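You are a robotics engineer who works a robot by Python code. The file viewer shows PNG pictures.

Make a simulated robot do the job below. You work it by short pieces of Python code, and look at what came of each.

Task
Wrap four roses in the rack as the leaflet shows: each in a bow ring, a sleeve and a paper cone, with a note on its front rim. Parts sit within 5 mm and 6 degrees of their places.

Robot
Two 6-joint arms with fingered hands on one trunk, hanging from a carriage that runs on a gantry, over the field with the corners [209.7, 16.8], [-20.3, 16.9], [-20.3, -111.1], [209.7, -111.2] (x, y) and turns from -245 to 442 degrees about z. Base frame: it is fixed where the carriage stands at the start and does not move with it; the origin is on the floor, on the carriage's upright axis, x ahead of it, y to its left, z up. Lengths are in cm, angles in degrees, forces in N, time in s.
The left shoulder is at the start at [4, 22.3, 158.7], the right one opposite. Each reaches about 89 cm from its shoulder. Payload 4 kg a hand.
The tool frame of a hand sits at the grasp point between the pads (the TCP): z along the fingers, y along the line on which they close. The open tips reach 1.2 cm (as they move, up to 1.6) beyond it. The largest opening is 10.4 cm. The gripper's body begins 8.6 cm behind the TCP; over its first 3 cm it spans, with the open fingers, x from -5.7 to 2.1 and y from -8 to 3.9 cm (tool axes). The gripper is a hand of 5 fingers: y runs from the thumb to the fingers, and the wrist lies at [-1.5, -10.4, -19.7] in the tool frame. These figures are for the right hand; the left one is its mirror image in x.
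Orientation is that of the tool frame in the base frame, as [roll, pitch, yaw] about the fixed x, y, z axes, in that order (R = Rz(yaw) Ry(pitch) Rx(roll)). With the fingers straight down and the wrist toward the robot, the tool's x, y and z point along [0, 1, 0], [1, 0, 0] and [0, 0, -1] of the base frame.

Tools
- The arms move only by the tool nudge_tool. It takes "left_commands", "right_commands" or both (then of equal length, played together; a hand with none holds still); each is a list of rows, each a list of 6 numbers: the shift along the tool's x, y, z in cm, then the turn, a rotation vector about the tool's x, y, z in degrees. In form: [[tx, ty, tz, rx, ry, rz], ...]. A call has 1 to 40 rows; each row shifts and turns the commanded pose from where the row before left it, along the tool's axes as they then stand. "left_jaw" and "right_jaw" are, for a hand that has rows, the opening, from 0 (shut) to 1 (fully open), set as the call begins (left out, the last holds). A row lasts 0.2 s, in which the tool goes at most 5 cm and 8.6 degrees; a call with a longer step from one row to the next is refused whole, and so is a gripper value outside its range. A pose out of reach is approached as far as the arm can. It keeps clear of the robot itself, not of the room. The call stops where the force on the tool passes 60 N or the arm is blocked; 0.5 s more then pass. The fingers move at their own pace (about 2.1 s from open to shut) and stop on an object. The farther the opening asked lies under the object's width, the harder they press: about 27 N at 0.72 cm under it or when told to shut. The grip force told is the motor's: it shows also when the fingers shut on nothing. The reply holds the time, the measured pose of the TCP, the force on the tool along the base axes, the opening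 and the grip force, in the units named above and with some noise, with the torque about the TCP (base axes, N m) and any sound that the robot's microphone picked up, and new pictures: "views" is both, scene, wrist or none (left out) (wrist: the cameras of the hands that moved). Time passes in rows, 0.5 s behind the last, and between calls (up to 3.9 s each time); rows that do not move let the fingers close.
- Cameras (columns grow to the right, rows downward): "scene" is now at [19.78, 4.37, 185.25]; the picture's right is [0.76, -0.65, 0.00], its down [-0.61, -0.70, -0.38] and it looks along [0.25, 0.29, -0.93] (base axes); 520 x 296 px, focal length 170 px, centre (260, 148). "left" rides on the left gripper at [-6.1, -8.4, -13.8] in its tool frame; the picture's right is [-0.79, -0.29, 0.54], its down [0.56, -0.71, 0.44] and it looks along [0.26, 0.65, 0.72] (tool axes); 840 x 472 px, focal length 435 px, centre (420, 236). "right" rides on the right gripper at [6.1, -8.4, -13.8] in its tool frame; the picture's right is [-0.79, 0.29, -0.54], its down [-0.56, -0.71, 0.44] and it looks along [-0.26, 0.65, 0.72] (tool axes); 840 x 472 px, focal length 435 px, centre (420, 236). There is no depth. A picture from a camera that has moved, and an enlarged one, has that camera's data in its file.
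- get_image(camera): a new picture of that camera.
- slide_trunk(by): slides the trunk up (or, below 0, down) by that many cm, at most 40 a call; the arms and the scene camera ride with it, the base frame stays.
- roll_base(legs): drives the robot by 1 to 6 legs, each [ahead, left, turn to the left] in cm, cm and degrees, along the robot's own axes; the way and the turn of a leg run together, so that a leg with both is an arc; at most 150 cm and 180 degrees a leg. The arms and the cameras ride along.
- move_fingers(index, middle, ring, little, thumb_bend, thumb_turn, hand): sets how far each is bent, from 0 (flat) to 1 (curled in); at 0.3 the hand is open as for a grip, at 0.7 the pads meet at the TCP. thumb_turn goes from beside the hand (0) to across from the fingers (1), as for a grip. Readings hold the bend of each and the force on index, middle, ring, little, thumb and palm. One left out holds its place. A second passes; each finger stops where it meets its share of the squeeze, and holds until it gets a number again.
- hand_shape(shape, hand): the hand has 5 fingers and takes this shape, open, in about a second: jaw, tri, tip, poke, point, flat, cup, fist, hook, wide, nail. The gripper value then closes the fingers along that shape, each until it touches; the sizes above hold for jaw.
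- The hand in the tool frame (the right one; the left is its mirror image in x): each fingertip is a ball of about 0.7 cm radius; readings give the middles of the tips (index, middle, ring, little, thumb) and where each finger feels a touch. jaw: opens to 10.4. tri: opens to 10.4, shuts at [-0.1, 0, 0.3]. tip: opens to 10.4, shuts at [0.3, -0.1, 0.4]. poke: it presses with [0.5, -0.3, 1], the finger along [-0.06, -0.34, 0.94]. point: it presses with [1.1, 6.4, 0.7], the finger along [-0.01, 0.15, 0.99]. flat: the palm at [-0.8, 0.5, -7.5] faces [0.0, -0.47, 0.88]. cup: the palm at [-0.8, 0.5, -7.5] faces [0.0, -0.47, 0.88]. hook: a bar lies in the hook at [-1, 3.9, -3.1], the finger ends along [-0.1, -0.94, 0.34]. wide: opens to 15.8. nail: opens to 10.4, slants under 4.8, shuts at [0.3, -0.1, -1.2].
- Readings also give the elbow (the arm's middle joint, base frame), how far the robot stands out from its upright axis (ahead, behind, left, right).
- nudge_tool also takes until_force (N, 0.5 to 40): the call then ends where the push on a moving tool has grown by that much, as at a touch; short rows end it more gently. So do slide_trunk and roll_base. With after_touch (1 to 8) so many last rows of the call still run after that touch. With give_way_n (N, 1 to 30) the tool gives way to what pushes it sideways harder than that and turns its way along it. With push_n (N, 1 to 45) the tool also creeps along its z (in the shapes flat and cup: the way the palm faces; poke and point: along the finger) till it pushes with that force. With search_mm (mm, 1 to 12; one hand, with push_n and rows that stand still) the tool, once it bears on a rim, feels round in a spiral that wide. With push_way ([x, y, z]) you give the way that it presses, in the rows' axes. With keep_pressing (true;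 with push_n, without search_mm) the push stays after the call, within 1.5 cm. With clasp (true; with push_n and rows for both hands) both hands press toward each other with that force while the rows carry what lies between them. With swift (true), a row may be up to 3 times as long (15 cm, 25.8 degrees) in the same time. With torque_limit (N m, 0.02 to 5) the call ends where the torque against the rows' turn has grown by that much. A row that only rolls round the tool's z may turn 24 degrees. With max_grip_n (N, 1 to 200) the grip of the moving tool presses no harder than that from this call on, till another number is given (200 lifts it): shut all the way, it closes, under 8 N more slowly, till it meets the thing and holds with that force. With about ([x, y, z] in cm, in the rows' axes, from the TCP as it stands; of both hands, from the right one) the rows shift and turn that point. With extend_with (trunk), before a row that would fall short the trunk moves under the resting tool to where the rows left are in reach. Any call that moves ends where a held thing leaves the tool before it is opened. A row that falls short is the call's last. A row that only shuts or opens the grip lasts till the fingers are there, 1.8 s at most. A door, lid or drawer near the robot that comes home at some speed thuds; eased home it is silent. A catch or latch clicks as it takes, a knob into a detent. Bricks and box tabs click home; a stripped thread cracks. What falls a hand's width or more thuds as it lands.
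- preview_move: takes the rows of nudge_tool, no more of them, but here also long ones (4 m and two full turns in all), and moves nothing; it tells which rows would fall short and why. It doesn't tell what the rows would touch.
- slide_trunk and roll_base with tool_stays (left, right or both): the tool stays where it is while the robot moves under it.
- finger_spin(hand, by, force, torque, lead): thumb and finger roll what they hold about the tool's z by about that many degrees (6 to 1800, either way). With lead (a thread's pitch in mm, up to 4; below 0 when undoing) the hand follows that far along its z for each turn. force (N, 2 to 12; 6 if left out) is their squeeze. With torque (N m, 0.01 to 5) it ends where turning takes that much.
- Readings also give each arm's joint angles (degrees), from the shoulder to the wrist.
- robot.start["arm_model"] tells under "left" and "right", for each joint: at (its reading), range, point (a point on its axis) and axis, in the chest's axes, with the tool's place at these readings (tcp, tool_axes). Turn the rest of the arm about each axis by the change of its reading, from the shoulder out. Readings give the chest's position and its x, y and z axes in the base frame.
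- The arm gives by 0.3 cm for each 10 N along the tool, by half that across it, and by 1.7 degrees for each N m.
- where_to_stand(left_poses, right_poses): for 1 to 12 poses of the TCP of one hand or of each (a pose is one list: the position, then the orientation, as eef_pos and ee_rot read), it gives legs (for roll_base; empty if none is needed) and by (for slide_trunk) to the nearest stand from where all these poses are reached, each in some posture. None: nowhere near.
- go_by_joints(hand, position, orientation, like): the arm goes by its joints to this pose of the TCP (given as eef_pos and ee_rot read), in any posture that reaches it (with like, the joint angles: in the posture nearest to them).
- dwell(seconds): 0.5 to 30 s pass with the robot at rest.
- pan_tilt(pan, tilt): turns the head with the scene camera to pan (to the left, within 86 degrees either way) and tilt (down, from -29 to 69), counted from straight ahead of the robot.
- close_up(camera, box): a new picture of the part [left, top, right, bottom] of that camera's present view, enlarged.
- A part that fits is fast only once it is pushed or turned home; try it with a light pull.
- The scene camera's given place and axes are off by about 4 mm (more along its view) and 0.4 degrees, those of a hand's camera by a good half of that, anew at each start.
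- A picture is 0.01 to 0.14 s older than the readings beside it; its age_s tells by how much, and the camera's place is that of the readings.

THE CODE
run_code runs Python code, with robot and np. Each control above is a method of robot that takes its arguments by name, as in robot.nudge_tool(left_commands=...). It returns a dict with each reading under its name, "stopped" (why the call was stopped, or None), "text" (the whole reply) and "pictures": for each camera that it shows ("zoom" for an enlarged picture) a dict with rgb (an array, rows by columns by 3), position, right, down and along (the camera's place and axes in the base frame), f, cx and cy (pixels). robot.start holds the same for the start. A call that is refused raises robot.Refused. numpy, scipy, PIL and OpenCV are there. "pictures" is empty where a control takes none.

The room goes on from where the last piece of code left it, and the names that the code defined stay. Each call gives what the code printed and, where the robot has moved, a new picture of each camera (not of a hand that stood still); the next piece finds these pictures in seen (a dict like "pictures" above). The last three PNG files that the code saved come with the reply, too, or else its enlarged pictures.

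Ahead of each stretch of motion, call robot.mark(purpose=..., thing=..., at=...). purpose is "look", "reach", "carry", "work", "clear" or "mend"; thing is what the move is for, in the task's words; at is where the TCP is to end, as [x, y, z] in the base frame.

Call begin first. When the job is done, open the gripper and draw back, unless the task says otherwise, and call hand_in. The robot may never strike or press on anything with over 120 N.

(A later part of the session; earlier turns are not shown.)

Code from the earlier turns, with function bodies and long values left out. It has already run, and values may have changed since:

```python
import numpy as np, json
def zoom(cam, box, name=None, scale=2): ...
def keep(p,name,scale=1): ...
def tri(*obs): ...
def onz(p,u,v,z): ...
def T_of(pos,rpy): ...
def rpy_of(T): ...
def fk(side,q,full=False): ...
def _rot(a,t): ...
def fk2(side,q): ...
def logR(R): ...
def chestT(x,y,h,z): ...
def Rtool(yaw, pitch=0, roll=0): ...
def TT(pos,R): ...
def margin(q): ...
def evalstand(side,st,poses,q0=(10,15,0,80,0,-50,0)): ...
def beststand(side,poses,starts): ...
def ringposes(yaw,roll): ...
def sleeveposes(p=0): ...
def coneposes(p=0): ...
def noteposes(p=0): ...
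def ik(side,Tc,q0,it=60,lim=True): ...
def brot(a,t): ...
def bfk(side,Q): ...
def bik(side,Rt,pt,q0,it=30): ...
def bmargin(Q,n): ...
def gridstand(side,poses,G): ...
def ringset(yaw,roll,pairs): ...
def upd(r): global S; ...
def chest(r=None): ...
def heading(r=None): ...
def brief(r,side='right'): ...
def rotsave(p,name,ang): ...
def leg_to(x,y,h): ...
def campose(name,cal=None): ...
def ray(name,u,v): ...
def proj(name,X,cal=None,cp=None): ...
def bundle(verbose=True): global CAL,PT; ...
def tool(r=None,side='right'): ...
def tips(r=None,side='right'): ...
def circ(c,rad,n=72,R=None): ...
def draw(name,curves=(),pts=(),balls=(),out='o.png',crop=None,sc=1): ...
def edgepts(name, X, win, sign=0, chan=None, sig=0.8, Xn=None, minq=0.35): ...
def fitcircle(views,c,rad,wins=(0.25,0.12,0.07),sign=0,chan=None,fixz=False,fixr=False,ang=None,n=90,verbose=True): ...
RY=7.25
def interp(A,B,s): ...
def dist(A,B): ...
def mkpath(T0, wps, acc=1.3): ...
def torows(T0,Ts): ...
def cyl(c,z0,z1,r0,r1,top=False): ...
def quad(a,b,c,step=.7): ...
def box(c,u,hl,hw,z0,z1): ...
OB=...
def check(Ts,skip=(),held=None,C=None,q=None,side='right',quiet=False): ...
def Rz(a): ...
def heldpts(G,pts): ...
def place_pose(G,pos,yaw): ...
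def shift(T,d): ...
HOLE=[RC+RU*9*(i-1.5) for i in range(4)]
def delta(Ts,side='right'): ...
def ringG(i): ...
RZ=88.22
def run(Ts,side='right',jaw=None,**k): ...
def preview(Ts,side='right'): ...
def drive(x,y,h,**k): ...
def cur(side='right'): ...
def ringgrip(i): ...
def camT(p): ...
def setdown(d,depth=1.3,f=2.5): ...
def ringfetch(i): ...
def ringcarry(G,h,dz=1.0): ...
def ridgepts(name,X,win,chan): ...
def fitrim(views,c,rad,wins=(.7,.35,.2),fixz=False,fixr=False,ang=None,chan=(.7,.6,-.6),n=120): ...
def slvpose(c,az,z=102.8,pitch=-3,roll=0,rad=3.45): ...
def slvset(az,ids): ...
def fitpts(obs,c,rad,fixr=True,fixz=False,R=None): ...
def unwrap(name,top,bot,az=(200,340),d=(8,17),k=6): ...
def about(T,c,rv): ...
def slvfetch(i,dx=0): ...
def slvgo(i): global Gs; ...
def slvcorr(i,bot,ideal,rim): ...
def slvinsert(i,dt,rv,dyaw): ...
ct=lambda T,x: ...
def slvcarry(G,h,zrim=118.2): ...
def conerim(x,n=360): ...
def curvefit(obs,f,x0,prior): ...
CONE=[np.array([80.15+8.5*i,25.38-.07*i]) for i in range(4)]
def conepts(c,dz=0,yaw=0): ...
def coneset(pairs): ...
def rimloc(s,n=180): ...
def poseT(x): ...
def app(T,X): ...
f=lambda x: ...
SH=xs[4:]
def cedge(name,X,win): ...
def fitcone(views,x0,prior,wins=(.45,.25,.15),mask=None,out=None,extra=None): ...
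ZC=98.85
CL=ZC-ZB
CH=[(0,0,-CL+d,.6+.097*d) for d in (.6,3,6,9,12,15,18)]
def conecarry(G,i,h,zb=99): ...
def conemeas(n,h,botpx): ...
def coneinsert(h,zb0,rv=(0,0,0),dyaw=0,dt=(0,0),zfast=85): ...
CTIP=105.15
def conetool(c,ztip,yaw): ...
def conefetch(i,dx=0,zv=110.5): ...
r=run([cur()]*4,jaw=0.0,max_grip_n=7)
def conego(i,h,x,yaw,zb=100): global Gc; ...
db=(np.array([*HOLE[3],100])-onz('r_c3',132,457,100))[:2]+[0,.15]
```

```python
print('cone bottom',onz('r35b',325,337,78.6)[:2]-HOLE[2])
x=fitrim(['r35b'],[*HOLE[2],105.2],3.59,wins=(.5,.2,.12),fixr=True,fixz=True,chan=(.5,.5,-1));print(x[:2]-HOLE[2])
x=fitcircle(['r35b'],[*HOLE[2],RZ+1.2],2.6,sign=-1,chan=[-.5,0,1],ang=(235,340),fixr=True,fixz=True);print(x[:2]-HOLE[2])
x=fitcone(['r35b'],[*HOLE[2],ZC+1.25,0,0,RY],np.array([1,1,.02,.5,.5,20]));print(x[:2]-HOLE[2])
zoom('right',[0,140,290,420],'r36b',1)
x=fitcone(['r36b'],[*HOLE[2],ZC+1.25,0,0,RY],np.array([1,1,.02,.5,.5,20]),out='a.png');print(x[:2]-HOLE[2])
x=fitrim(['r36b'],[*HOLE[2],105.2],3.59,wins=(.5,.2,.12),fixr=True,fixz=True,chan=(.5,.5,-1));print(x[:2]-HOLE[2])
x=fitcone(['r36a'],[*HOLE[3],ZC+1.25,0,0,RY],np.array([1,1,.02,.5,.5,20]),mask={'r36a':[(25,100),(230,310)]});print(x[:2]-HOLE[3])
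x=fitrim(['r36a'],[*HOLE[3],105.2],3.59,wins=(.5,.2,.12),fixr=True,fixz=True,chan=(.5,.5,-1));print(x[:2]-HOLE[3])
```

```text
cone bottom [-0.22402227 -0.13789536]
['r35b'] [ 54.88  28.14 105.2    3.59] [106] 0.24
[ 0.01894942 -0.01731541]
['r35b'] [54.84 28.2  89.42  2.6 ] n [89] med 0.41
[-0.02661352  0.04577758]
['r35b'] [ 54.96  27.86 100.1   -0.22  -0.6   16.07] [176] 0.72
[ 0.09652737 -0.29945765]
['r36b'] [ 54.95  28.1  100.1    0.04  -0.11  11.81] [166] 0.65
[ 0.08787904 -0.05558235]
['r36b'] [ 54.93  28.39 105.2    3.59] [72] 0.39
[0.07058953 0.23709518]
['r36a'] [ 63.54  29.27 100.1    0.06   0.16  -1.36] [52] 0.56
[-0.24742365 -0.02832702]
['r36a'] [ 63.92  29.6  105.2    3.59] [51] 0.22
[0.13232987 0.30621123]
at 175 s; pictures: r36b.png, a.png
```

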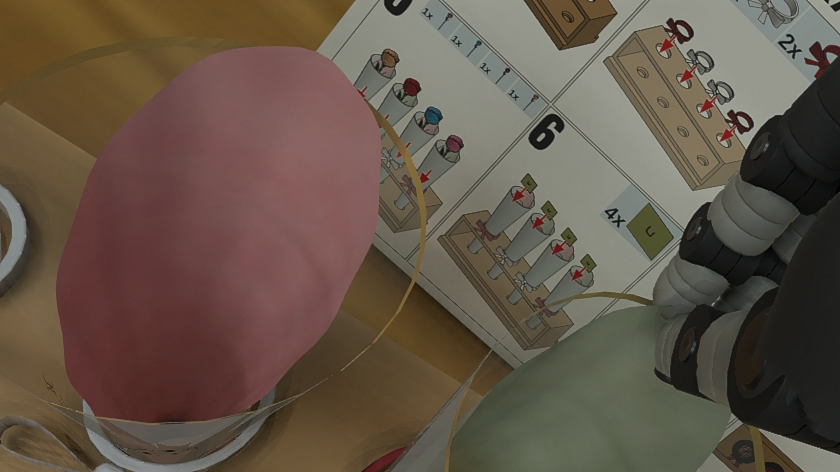

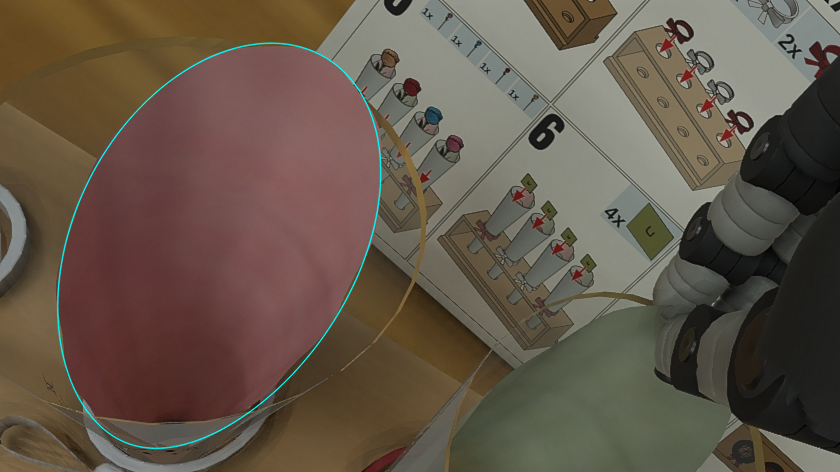

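```python
x=fitcone(['r30b'],[*CONE[2],ZC,0,0,0],np.array([1,1,.02,.5,.5,20]))
T=tool()@Gc;print(np.round(T[:2,3]-HOLE[3],2),np.round(rpy_of(T),1))
OB['rc3']=conepts(HOLE[3],1.4,RY)
STB=np.array([45.5,-44.5]);dC=np.r_[STB-chest()[:2,3],0]
T0=cur();Tg=conetool(CONE[2],CTIP,-.5);Tv=shift(Tg,-dC);Tv[2,3]=110.5;print(Tv[:3,3])
print(evalstand('right',[*STB,110,142],coneset([(2,0),(0,1)]),(20,20,0,70,0,-65,0))[0])
w1=T0.copy();w1[2,3]=110.5
Tw=interp(w1,Tg,1.0);Tw[:3,3]=[Tg[0,3]+dC[0]*0,Tg[1,3],110.5]
C2=shift(chest(),dC)
Tsa=[shift(T0,[0,0,.05]),shift(T0,[0,0,.15])]+mkpath(shift(T0,[0,0,.15]),[(w1,1.6,2.2),(Tv,4.3,0)]);e,m,Q=check(Tsa,skip=['rc3'])
check([shift(Tv,dC),Tg],C=C2,q=Q[-1])
```

```text
['r30b'] [97.3  25.66 98.85 -0.28  0.37 -0.63] [177] 0.53
[0.01 0.18] [ 1.1 -0.5  6.5]
[114.97122462  32.99158823 110.5       ]
10.860768931588233
rows 19 ikerr 0.01 margin 18 maxstep 7.0 qend [36.0, 55.0, 0.0, 54.0, 53.0, -67.0, -17.0] near []
rows 2 ikerr 0.0 margin 23 maxstep 9.0 qend [37.0, 51.0, 0.0, 45.0, 52.0, -60.0, -23.0] near []
at 175 s; pictures: none, as the robot has not moved
```

```python
Ts=conefetch(2);e,m,Q=check(Ts,skip=['rc3']);assert e<.05 and m>3
robot.mark(purpose='reach',thing='pink paper cone',at=Ts[-1][:3,3].tolist())
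r=run(Ts,jaw=0.22);print(np.round(tips()[[0,1,4]],2))
zoom('right',[150,230,570,470],'r37a',1)
x37=fitcone(['r37a'],[*CONE[2],ZC,0,0,0],np.array([1,1,.1,.3,.3,20]),mask={'r37a':[(0,260),(340,360)]})
zoom('scene',[175,148,235,200],'s37a',2)
for h in (2,3):
    x=fitcone(['s37a'],[*HOLE[h],ZC+1.25,0,0,RY],np.array([1,1,.1,.2,.2,20]),out='a%d.png'%h);print(x[:2]-HOLE[h])
```

```text
rows 17 ikerr 0.0 margin 18 maxstep 8.0 qend [14.0, 44.0, 0.0, 90.0, 36.0, -69.0, 14.0] near []
t 179.6 stop None pos [97.22, 28.51, 104.4] rot [-178.4, -0.4, -173.1] F [-0.4, -0.2, 0.7] w 2.27 g 0.0 ff [0.0, 0.0, 0.1, 0.0, 0.0, 0.0] chest [63.44, -40.18, 142.0] 109.96
   err [ 0.19 -0.16 -0.25] [-0.4  0.3 -0.1]
[[ 96.22  30.31 103.93]
 [ 98.02  30.48 103.91]
 [ 97.45  26.6  104.21]]
['r37a'] [97.12 25.51 98.85  0.01 -0.03  2.47] [96] 0.41
['s37a'] [ 54.83  27.96 100.08   0.88   0.01   9.61] [155] 0.54
[-0.03471908 -0.19505227]
['s37a'] [ 63.71  29.33 100.08   0.47  -0.01  10.94] [162] 0.52
[-0.08026732  0.03401448]
at 180 s; pictures: scene, right, s37a.png, a2.png, a3.png
```

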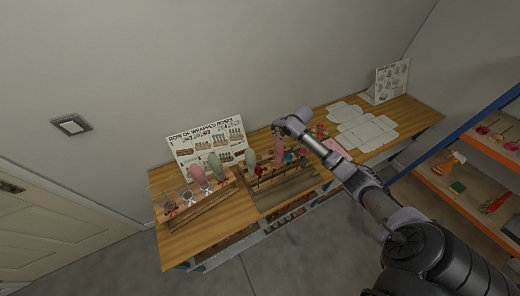

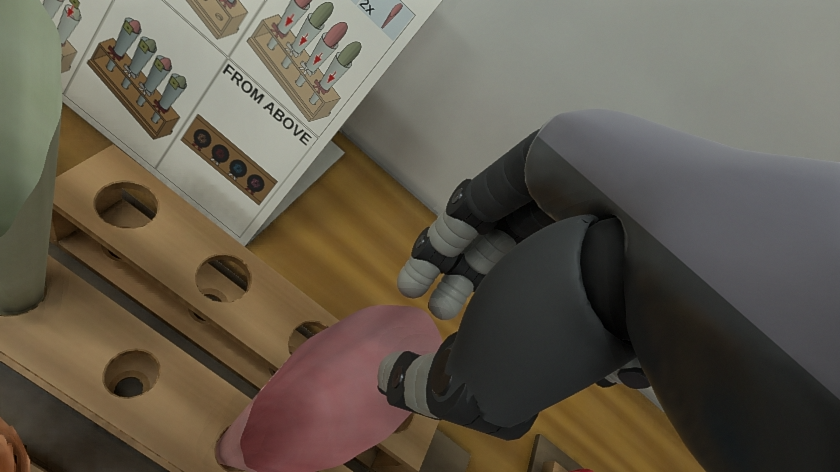

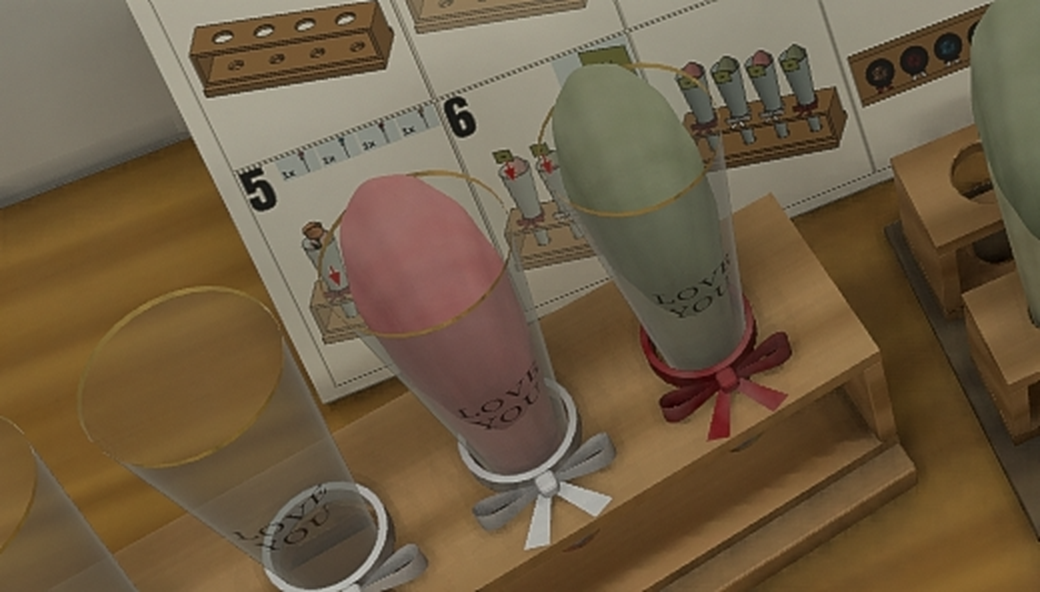

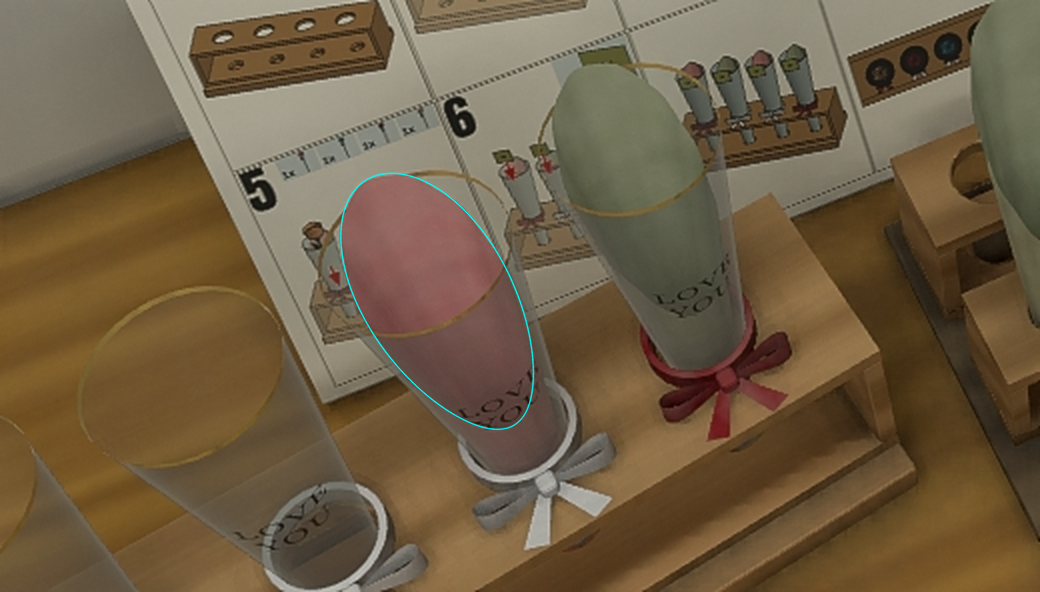

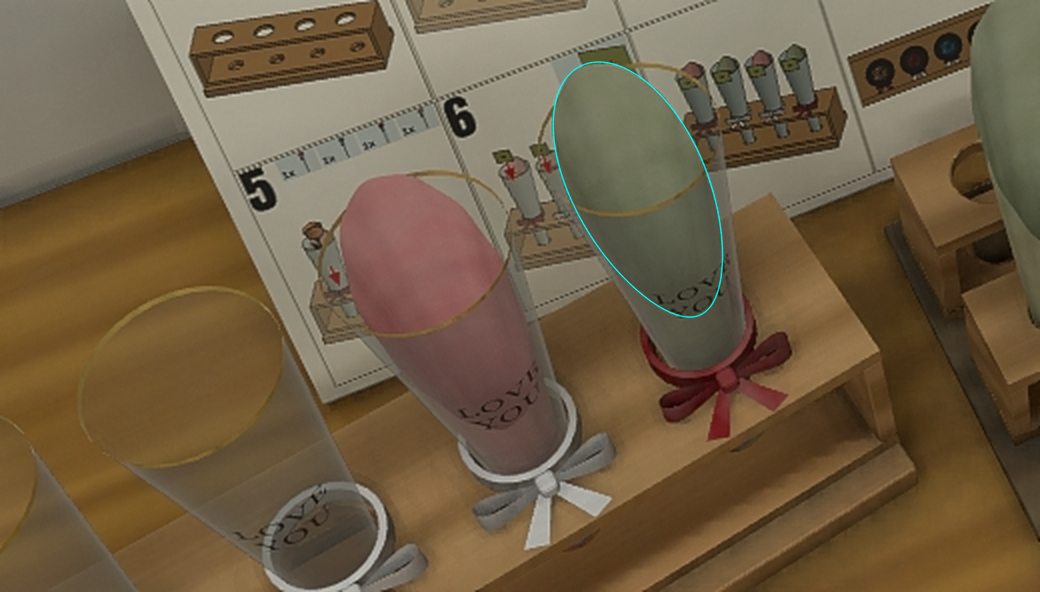

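```python
r=run([shift(cur(),[-.1,.1,.15])]*8,jaw=0.0,max_grip_n=7);print(r['right_fingertips'],r['right_touch'])
zoom('right',[150,230,570,470],'r38a',1)
x38=fitcone(['r38a'],[*CONE[2],ZC,0,0,0],np.array([1,1,.1,.5,.5,20]),mask={'r38a':[(25,310)]},out='a.png')
zoom('scene',[240,125,310,190],'s38a',2)
xs38=fitcone(['s38a'],[*CONE[2],ZC+.1,0,0,0],np.array([1,1,.1,.3,.3,20]),mask={'s38a':[(35,325)]})
```

```text
t 181.6 stop None pos [96.89, 28.66, 104.52] rot [-178.4, -0.4, -173.1] F [0.0, -0.8, -0.3] w 0.0 g 7.3 ff [3.3, 3.0, 0.0, 0.0, 6.3, 0.0] chest [63.44, -40.19, 142.0] 109.96
   err [-0.04 -0.11 -0.28] [-0.4  0.3 -0.1]
[[0.57, 0.56, 0.43], [-0.96, 0.43, 0.42], [-2.72, -0.58, -6.34], [-4.15, -0.85, -6.77], [-0.01, -0.74, 0.3]] [[0.7, 0.06, 0.27], [-0.88, -0.19, 0.31], None, None, [-0.07, -0.12, 0.38]]
['r38a'] [97.16 25.56 98.87 -0.12 -0.02 -2.55] [96] 0.37
['s38a'] [97.14 25.23 98.95 -0.01 -0.07 -0.32] [128] 0.4
at 182 s; pictures: scene, right, r38a.png, a.png, s38a.png
```

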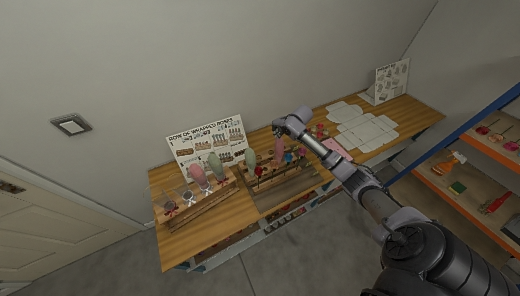

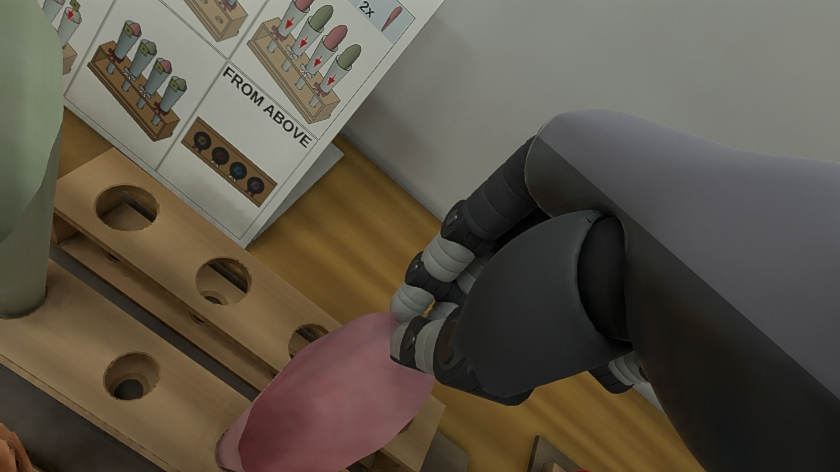

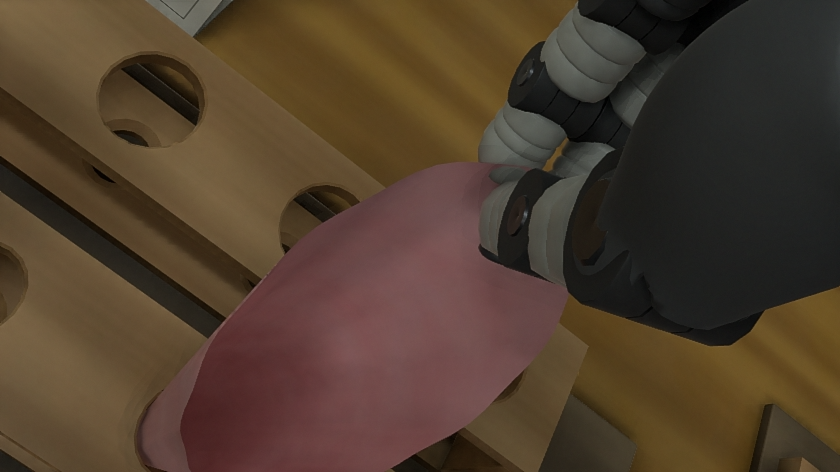

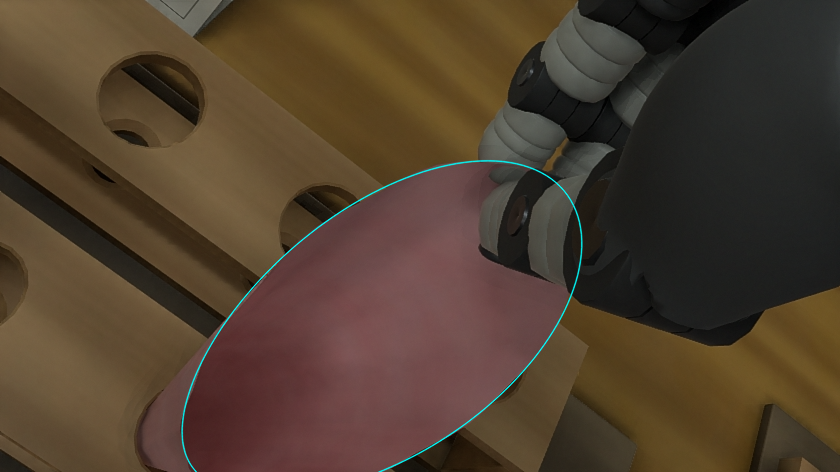

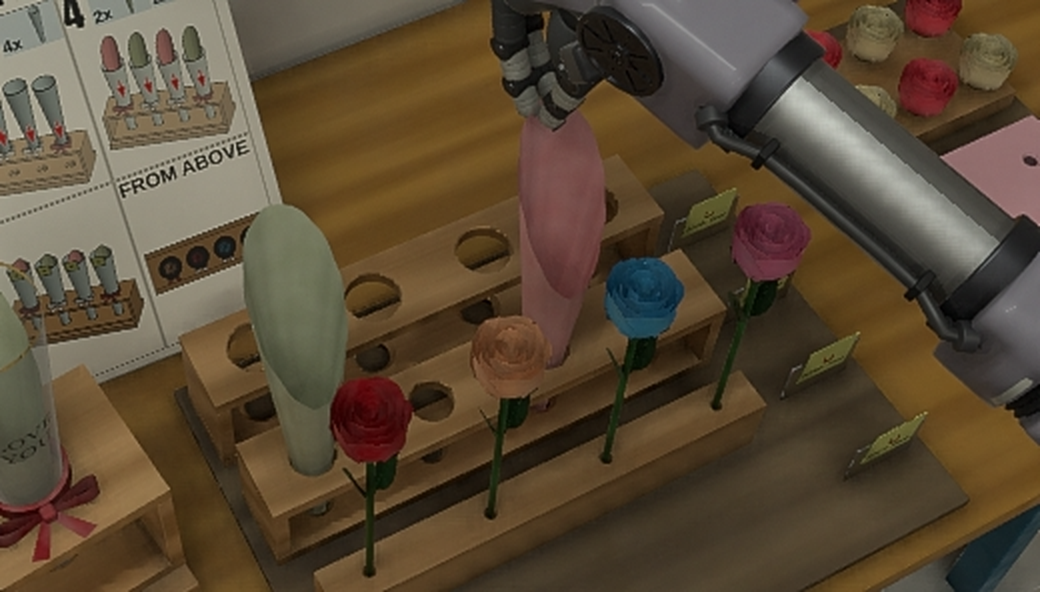

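```python
Gc=np.linalg.inv(cur())@TT([97.15,25.22,ZC],Rz(-1))
T0=cur();Tt=shift(place_pose(Gc,[*HOLE[0],108.8+CL],RY),-dC);x0=T0[0,3]
w1=shift(T0,[0,0,11.5]);w2=interp(T0,Tt,.3);w2[:3,3]=[x0-6,T0[1,3]+6,T0[2,3]+22];w3=interp(T0,Tt,.7);w3[:3,3]=[76,T0[1,3]+6,Tt[2,3]+.3]
Ts=mkpath(T0,[(shift(T0,[0,0,3]),1.3,1),(w1,2.8,3),(w2,3.4,5),(w3,3.8,7),(Tt,3.6,0)],acc=.8)
e,m,Q=check(Ts,skip=['cone2','conestand'],held=heldpts(Gc,CH));assert e<.05 and m>3
robot.mark(purpose='carry',thing='pink paper cone',at=place_pose(Gc,[*HOLE[0],ZC+1.3],RY)[:3,3].tolist())
r=run(Ts);del OB['cone2'];assert r['right_finger forces'][4]>4
r=drive(*STB,110);print(r['right_fingertips'])
n='r_c0';zoom('right',[150,230,570,470],n,1);T=tool()@Gc;print(np.round(T[:3,3]-[*HOLE[0],CL],2))
draw(n,curves=[app(T,rimloc(SH)),circ([*HOLE[0],108.6],.6),circ([*HOLE[0],105.2],3.59)],out='a.png')
```

```text
rows 23 ikerr 0.01 margin 6 maxstep 8.0 qend [77.0, -12.0, 0.0, 55.0, -12.0, -97.0, 10.0] near []
t 186.6 stop None pos [54.31, 33.67, 136.51] rot [-178.5, -0.4, -164.7] F [0.2, -0.1, 0.5] w 0.0 g 7.0 ff [3.0, 3.0, 0.0, 0.0, 6.0, 0.0] chest [63.44, -40.19, 142.0] 109.96
   err [ 0.09 -0.02  0.11] [-0.4  0.3  0.1]
t 188.4 stop None pos [36.79, 29.69, 136.52] rot [-178.5, -0.5, -164.9] F [0.0, -0.4, 0.5] w 0.0 g 6.9 ff [3.1, 3.0, 0.0, 0.0, 6.1, 0.0] chest [45.67, -44.33, 141.97] 109.88
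   err [0.24 0.12 0.15]
[[0.57, 0.56, 0.43], [-0.96, 0.43, 0.42], [-2.65, -0.51, -6.51], [-4.27, -0.77, -7.04], [-0.01, -0.74, 0.3]]
[  0.46   0.27 108.94]
at 188 s; pictures: scene, right, left, r_c0.png, a.png
```

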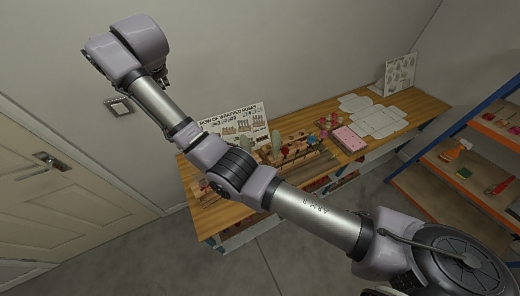

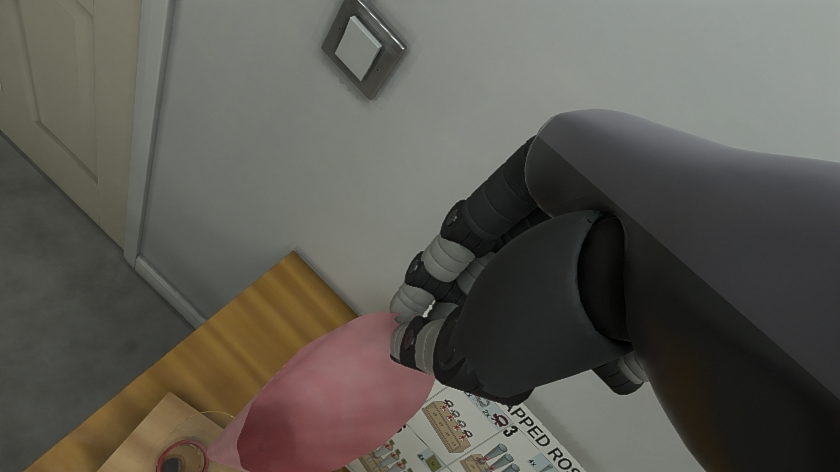

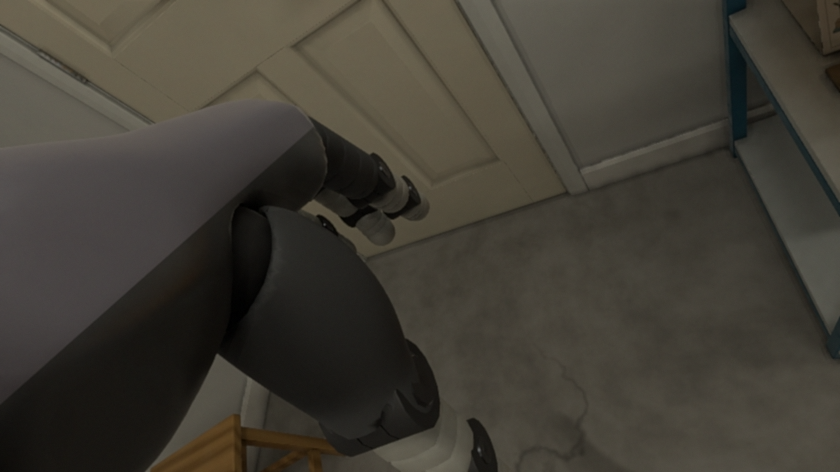

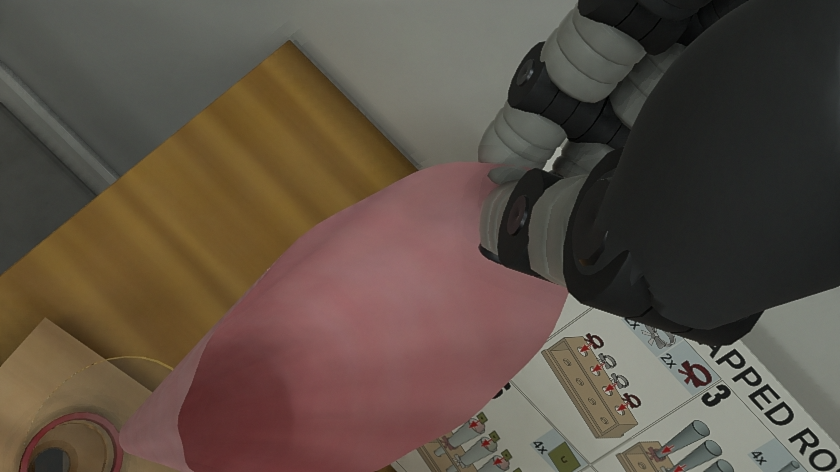

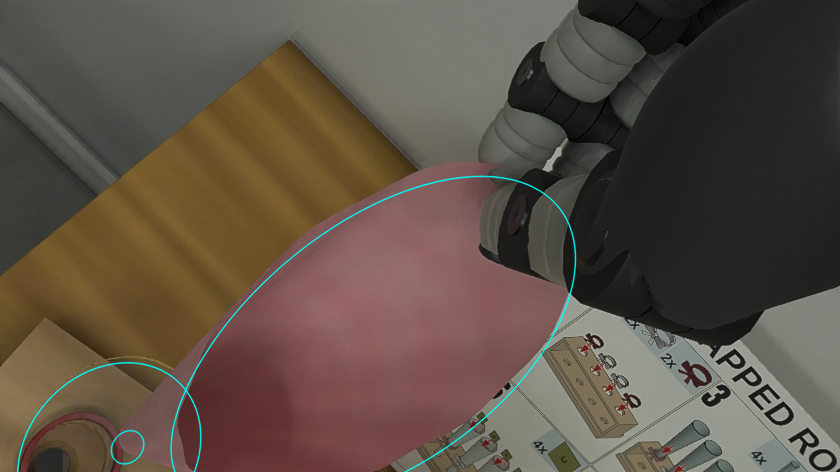

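```python
db=(onz('r_c0',131,441,108.9)-onz('r_c0',131,436,108.9))[:2];dt=np.array([-.35,-.15]);dd=db-dt;print(db,dd)
coneinsert(0,108.8,rv=np.degrees([dd[1]/26.6,-dd[0]/26.6,0]),dt=dt,zfast=83)
zoom('right',[150,230,570,470],'r39a',1)
T=tool()@Gc;print(np.round(T[:2,3]-HOLE[0],2),np.round(rpy_of(T),1))
```

```text
[ 0.14 -0.12] [0.49 0.03]
rows 13 ikerr 0.01 margin 10 maxstep 3.0 qend [51.0, -13.0, 0.0, 56.0, -17.0, -73.0, 12.0] near []
t 191.3 stop None pos [36.19, 29.26, 110.63] rot [-178.4, 0.5, -164.8] F [-0.3, 0.4, 0.8] w 0.0 g 6.9 ff [3.1, 2.9, 0.1, 0.1, 5.9, 0.0] chest [45.63, -44.34, 141.97] 109.88
   err [ 0.01 -0.16  0.07] [-0.3  0.5  0. ]
t 194.3 stop stopped in row 11 (right hand): the force on the tool changed by as much as was asked; the commanded pose now lies on the row's line, as far along as the tool got pos [36.18, 29.2, 105.88] rot [-178.4, 0.4, -164.8] F [0.5, -0.4, -0.1] w 0.0 g 6.6 ff [3.2, 3.4, 0.0, 0.0, 6.5, 0.1] chest [45.63, -44.34, 141.97] 109.88
[[0.57, 0.56, 0.43], [-0.96, 0.43, 0.42], [-2.69, -0.33, -6.5], [-4.27, -0.77, -7.04], [-0.02, -0.56, 0.3]] [[0.69, 0.17, 0.37], [-0.93, -0.13, 0.43], None, None, [-0.11, -0.17, 0.26]] bottom 78.3
[-0.05 -0.2 ] [-0.3 -0.5  7.2]
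at 194 s; pictures: scene, right, r39a.png
```

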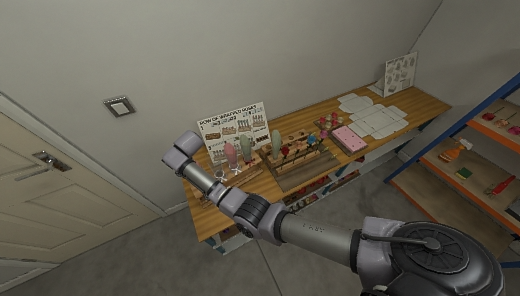

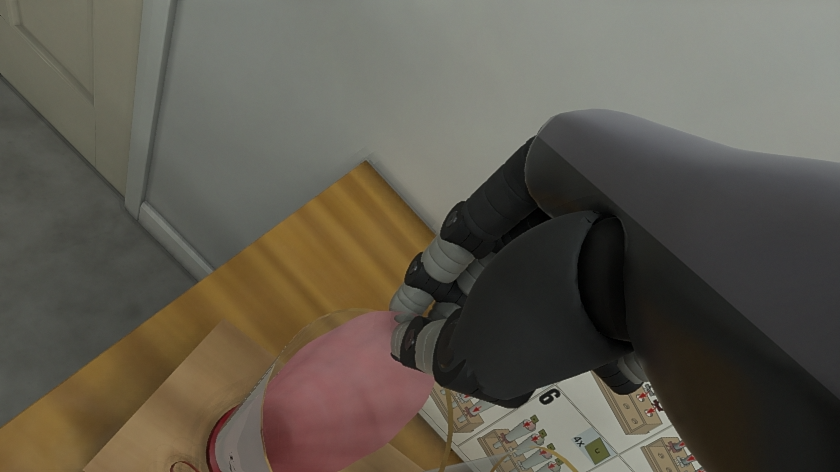

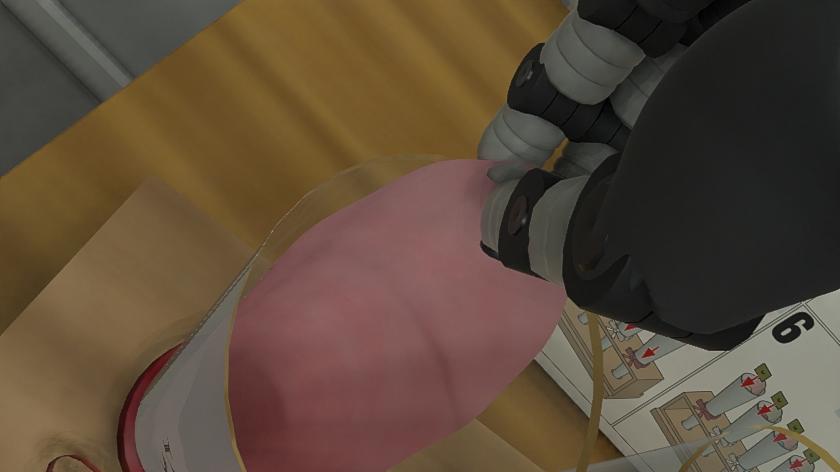

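```python
OB['rc0']=conepts(HOLE[0],1.4,RY)
Ts=conefetch(0);e,m,Q=check(Ts,skip=['rc0']);assert e<.05 and m>3
robot.mark(purpose='reach',thing='green paper cone',at=Ts[-1][:3,3].tolist())
r=run(Ts,jaw=0.22);print(np.round(tips()[[0,1,4]],2))
zoom('right',[150,230,570,470],'r40a',1)
x40=fitcone(['r40a'],[*CONE[0],ZC,0,0,0],np.array([1,1,.1,.3,.3,20]),mask={'r40a':[(0,260),(340,360)]})
zoom('scene',[185,135,265,205],'s40a',2)
for h in (0,2,3):
    x=fitcone(['s40a'],[*HOLE[h],ZC+1.25,0,0,RY],np.array([1,1,.1,.2,.2,20]));print(x[:2]-HOLE[h])
```

```text
rows 19 ikerr 0.0 margin 11 maxstep 6.0 qend [25.0, 39.0, 0.0, 77.0, 33.0, -69.0, 4.0] near []
t 199.5 stop None pos [79.96, 28.84, 104.65] rot [-178.7, 0.1, -173.1] F [-0.5, 0.0, 0.6] w 2.37 g 0.2 ff [0.1, 0.1, 0.1, 0.0, 0.1, 0.0] chest [45.62, -44.34, 141.97] 109.88
   err [-0.07  0.03  0.  ] [-0.1 -0.1 -0.1]
[[ 79.04  30.65 104.27]
 [ 80.68  30.82 104.3 ]
 [ 80.21  26.86 104.37]]
['r40a'] [80.17 25.71 98.85 -0.   -0.01  0.77] [92] 0.39
['s40a'] [ 37.24  25.78 100.08   0.7    0.01   5.91] [155] 0.48
[ 0.23253699 -0.10247786]
['s40a'] [ 54.83  28.03 100.1    0.01  -0.03   8.59] [121] 0.5
[-0.0332809  -0.12362442]
['s40a'] [ 63.72  29.39 100.1    0.01  -0.03  11.15] [132] 0.46
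[-0.06781094  0.09907156]
at 200 s; pictures: scene, right, r40a.png, s40a.png
```

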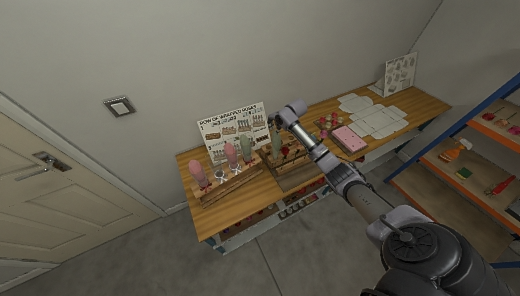

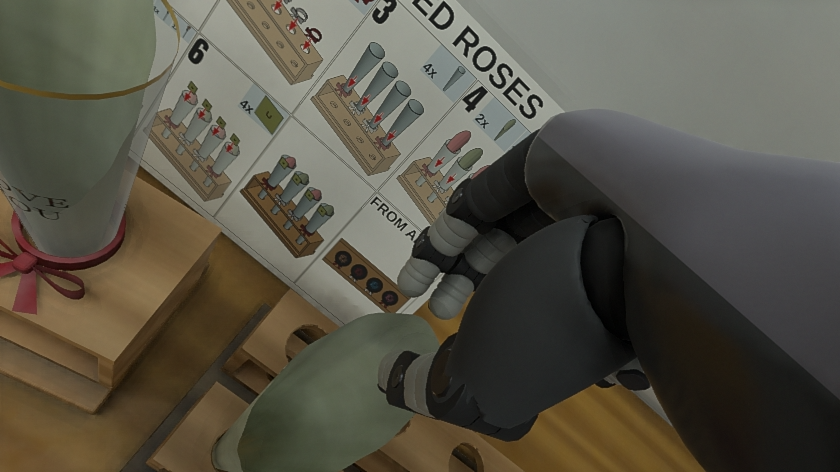

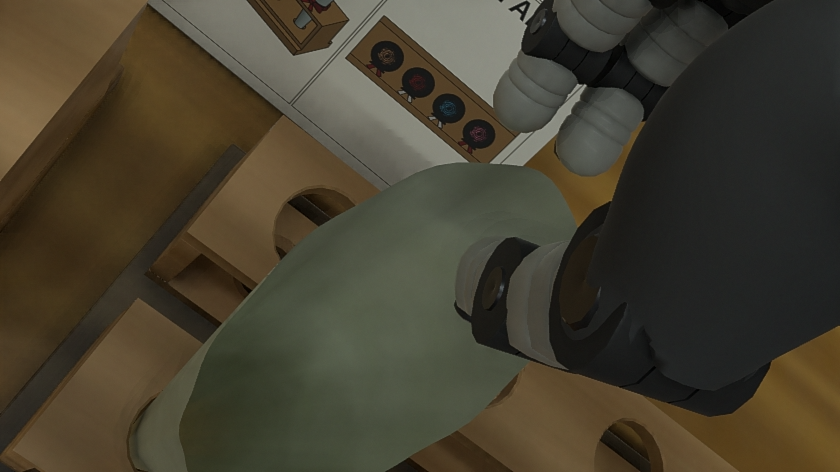

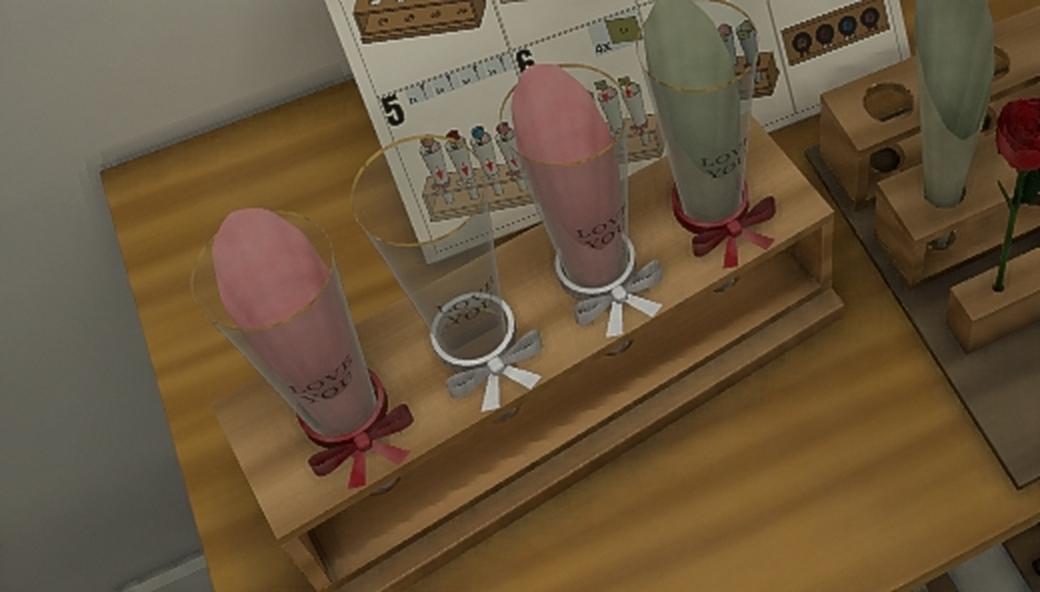

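```python
r=run([cur()]*4,jaw=0.0,max_grip_n=7);print(r['right_fingertips'],r['right_touch'])
zoom('right',[150,230,570,470],'r41a',1)
x41=fitcone(['r41a'],[*CONE[0],ZC,0,0,0],np.array([1,1,.1,.5,.5,20]),mask={'r41a':[(25,310)]})
zoom('scene',[250,115,320,180],'s41a',2)
xs41=fitcone(['s41a'],[*CONE[0],ZC+.1,0,0,0],np.array([1,1,.1,.3,.3,20]),mask={'s41a':[(35,325)]},out='a.png')
```

```text
t 201.6 stop None pos [79.99, 28.86, 104.69] rot [-178.7, 0.1, -173.0] F [0.0, -0.8, 0.1] w 0.0 g 6.7 ff [3.5, 2.5, 0.0, 0.0, 5.9, 0.0] chest [45.63, -44.34, 141.97] 109.88
   err [-0.04  0.05  0.04] [-0.1 -0.1 -0. ]
[[0.63, 0.42, 0.4], [-1.05, 0.41, 0.28], [-2.65, -0.69, -6.22], [-4.17, -1.04, -6.74], [-0.03, -0.81, 0.32]] [[0.59, -0.13, 0.38], [-0.89, -0.09, 0.26], None, None, [-0.04, -0.14, 0.3]]
['r41a'] [80.45 25.58 98.85 -0.03  0.14  4.95] [85] 0.44
['s41a'] [80.45 25.36 98.95 -0.   -0.01  5.94] [141] 0.4
at 202 s; pictures: scene, right, r41a.png, s41a.png, a.png
```

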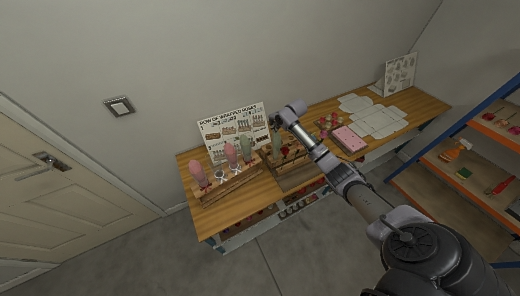

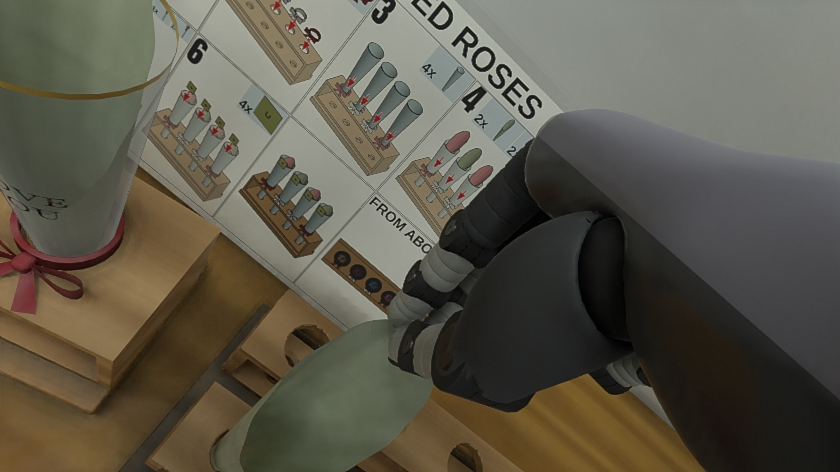

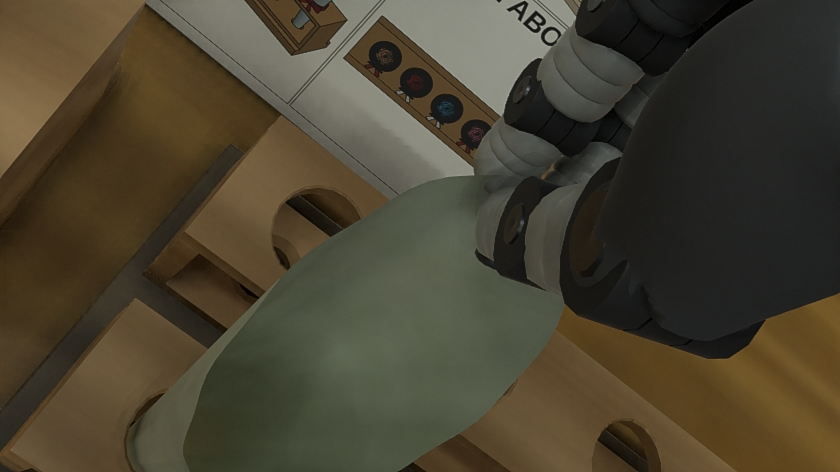

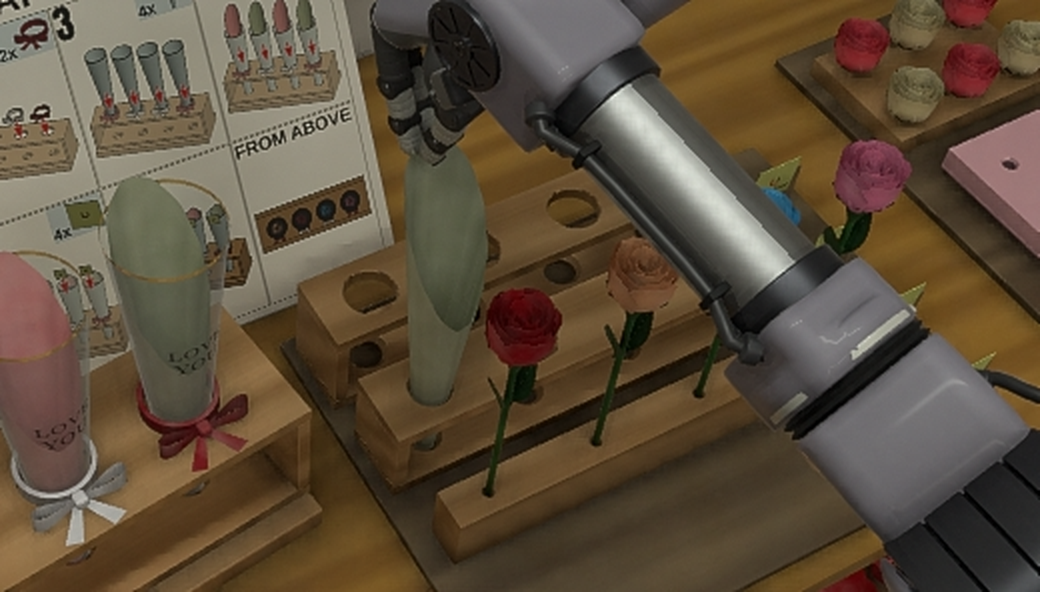

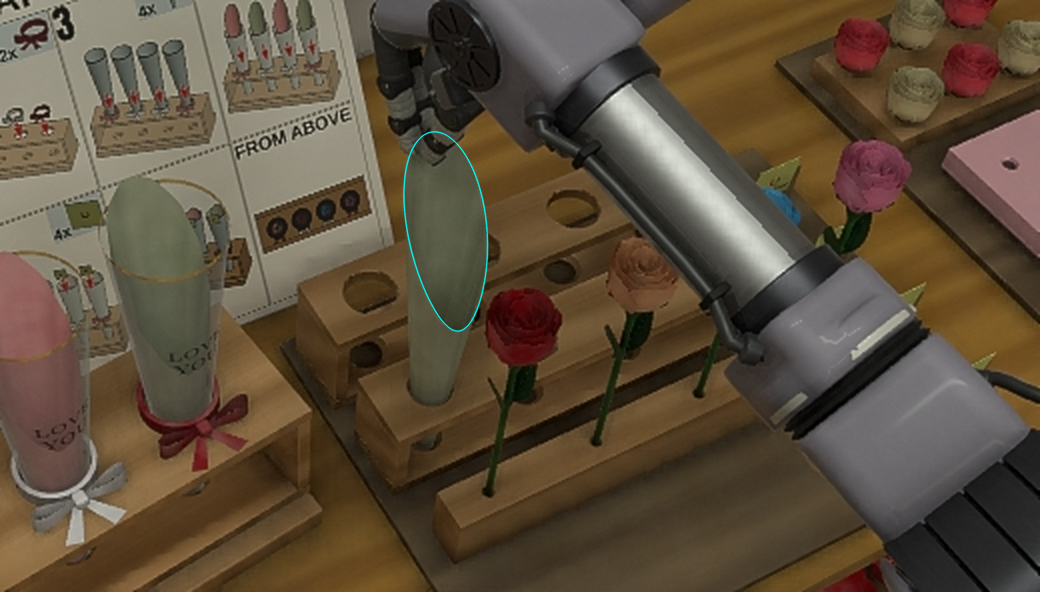

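```python
def conecarry(G,i,h,zb=99):
    T0=cur();Tt=place_pose(G,[*HOLE[h],108.6+CL],RY);Te=place_pose(G,[*HOLE[h],zb+CL],RY)
    w1=shift(T0,[0,0,13]);w2=interp(T0,Tt,.4);w2[:3,3]=[74,29.5,Tt[2,3]+.3]
    return mkpath(T0,[(shift(T0,[0,0,3]),1.3,1),(w1,2.8,4),(w2,3.4,6),(shift(Tt,[0,0,.3]),3.6,2.6),(Te,2.2,0)],acc=.8)
Gc=np.linalg.inv(cur())@TT([80.42,25.33,ZC],Rz(5.3));check(conecarry(Gc,0,1,100),skip=['cone0','conestand'],held=heldpts(Gc,CH))
conego(0,1,[80.42,25.33],5.3)
```

```text
rows 25 ikerr 0.01 margin 4 maxstep 6.0 qend [62.0, -4.0, 0.0, 70.0, -10.0, -97.0, 10.0] near []
rows 25 ikerr 0.01 margin 4 maxstep 6.0 qend [62.0, -4.0, 0.0, 70.0, -10.0, -97.0, 10.0] near []
t 207.0 stop None pos [45.19, 30.56, 127.34] rot [-179.0, 0.0, -171.2] F [0.1, -0.2, -0.2] w 0.0 g 6.1 ff [3.4, 2.1, 0.0, 0.0, 5.6, 0.0] chest [45.63, -44.34, 141.97] 109.88
   err [-0.24  0.07 -0.11] [ 0.2  0.  -0.1]
[[0.63, 0.42, 0.4], [-0.99, 0.41, 0.32], [-2.71, -0.43, -6.63], [-4.33, -0.68, -7.02], [-0.03, -0.81, 0.32]]
at 207 s; pictures: scene, right, r_c1.png, a.png
```

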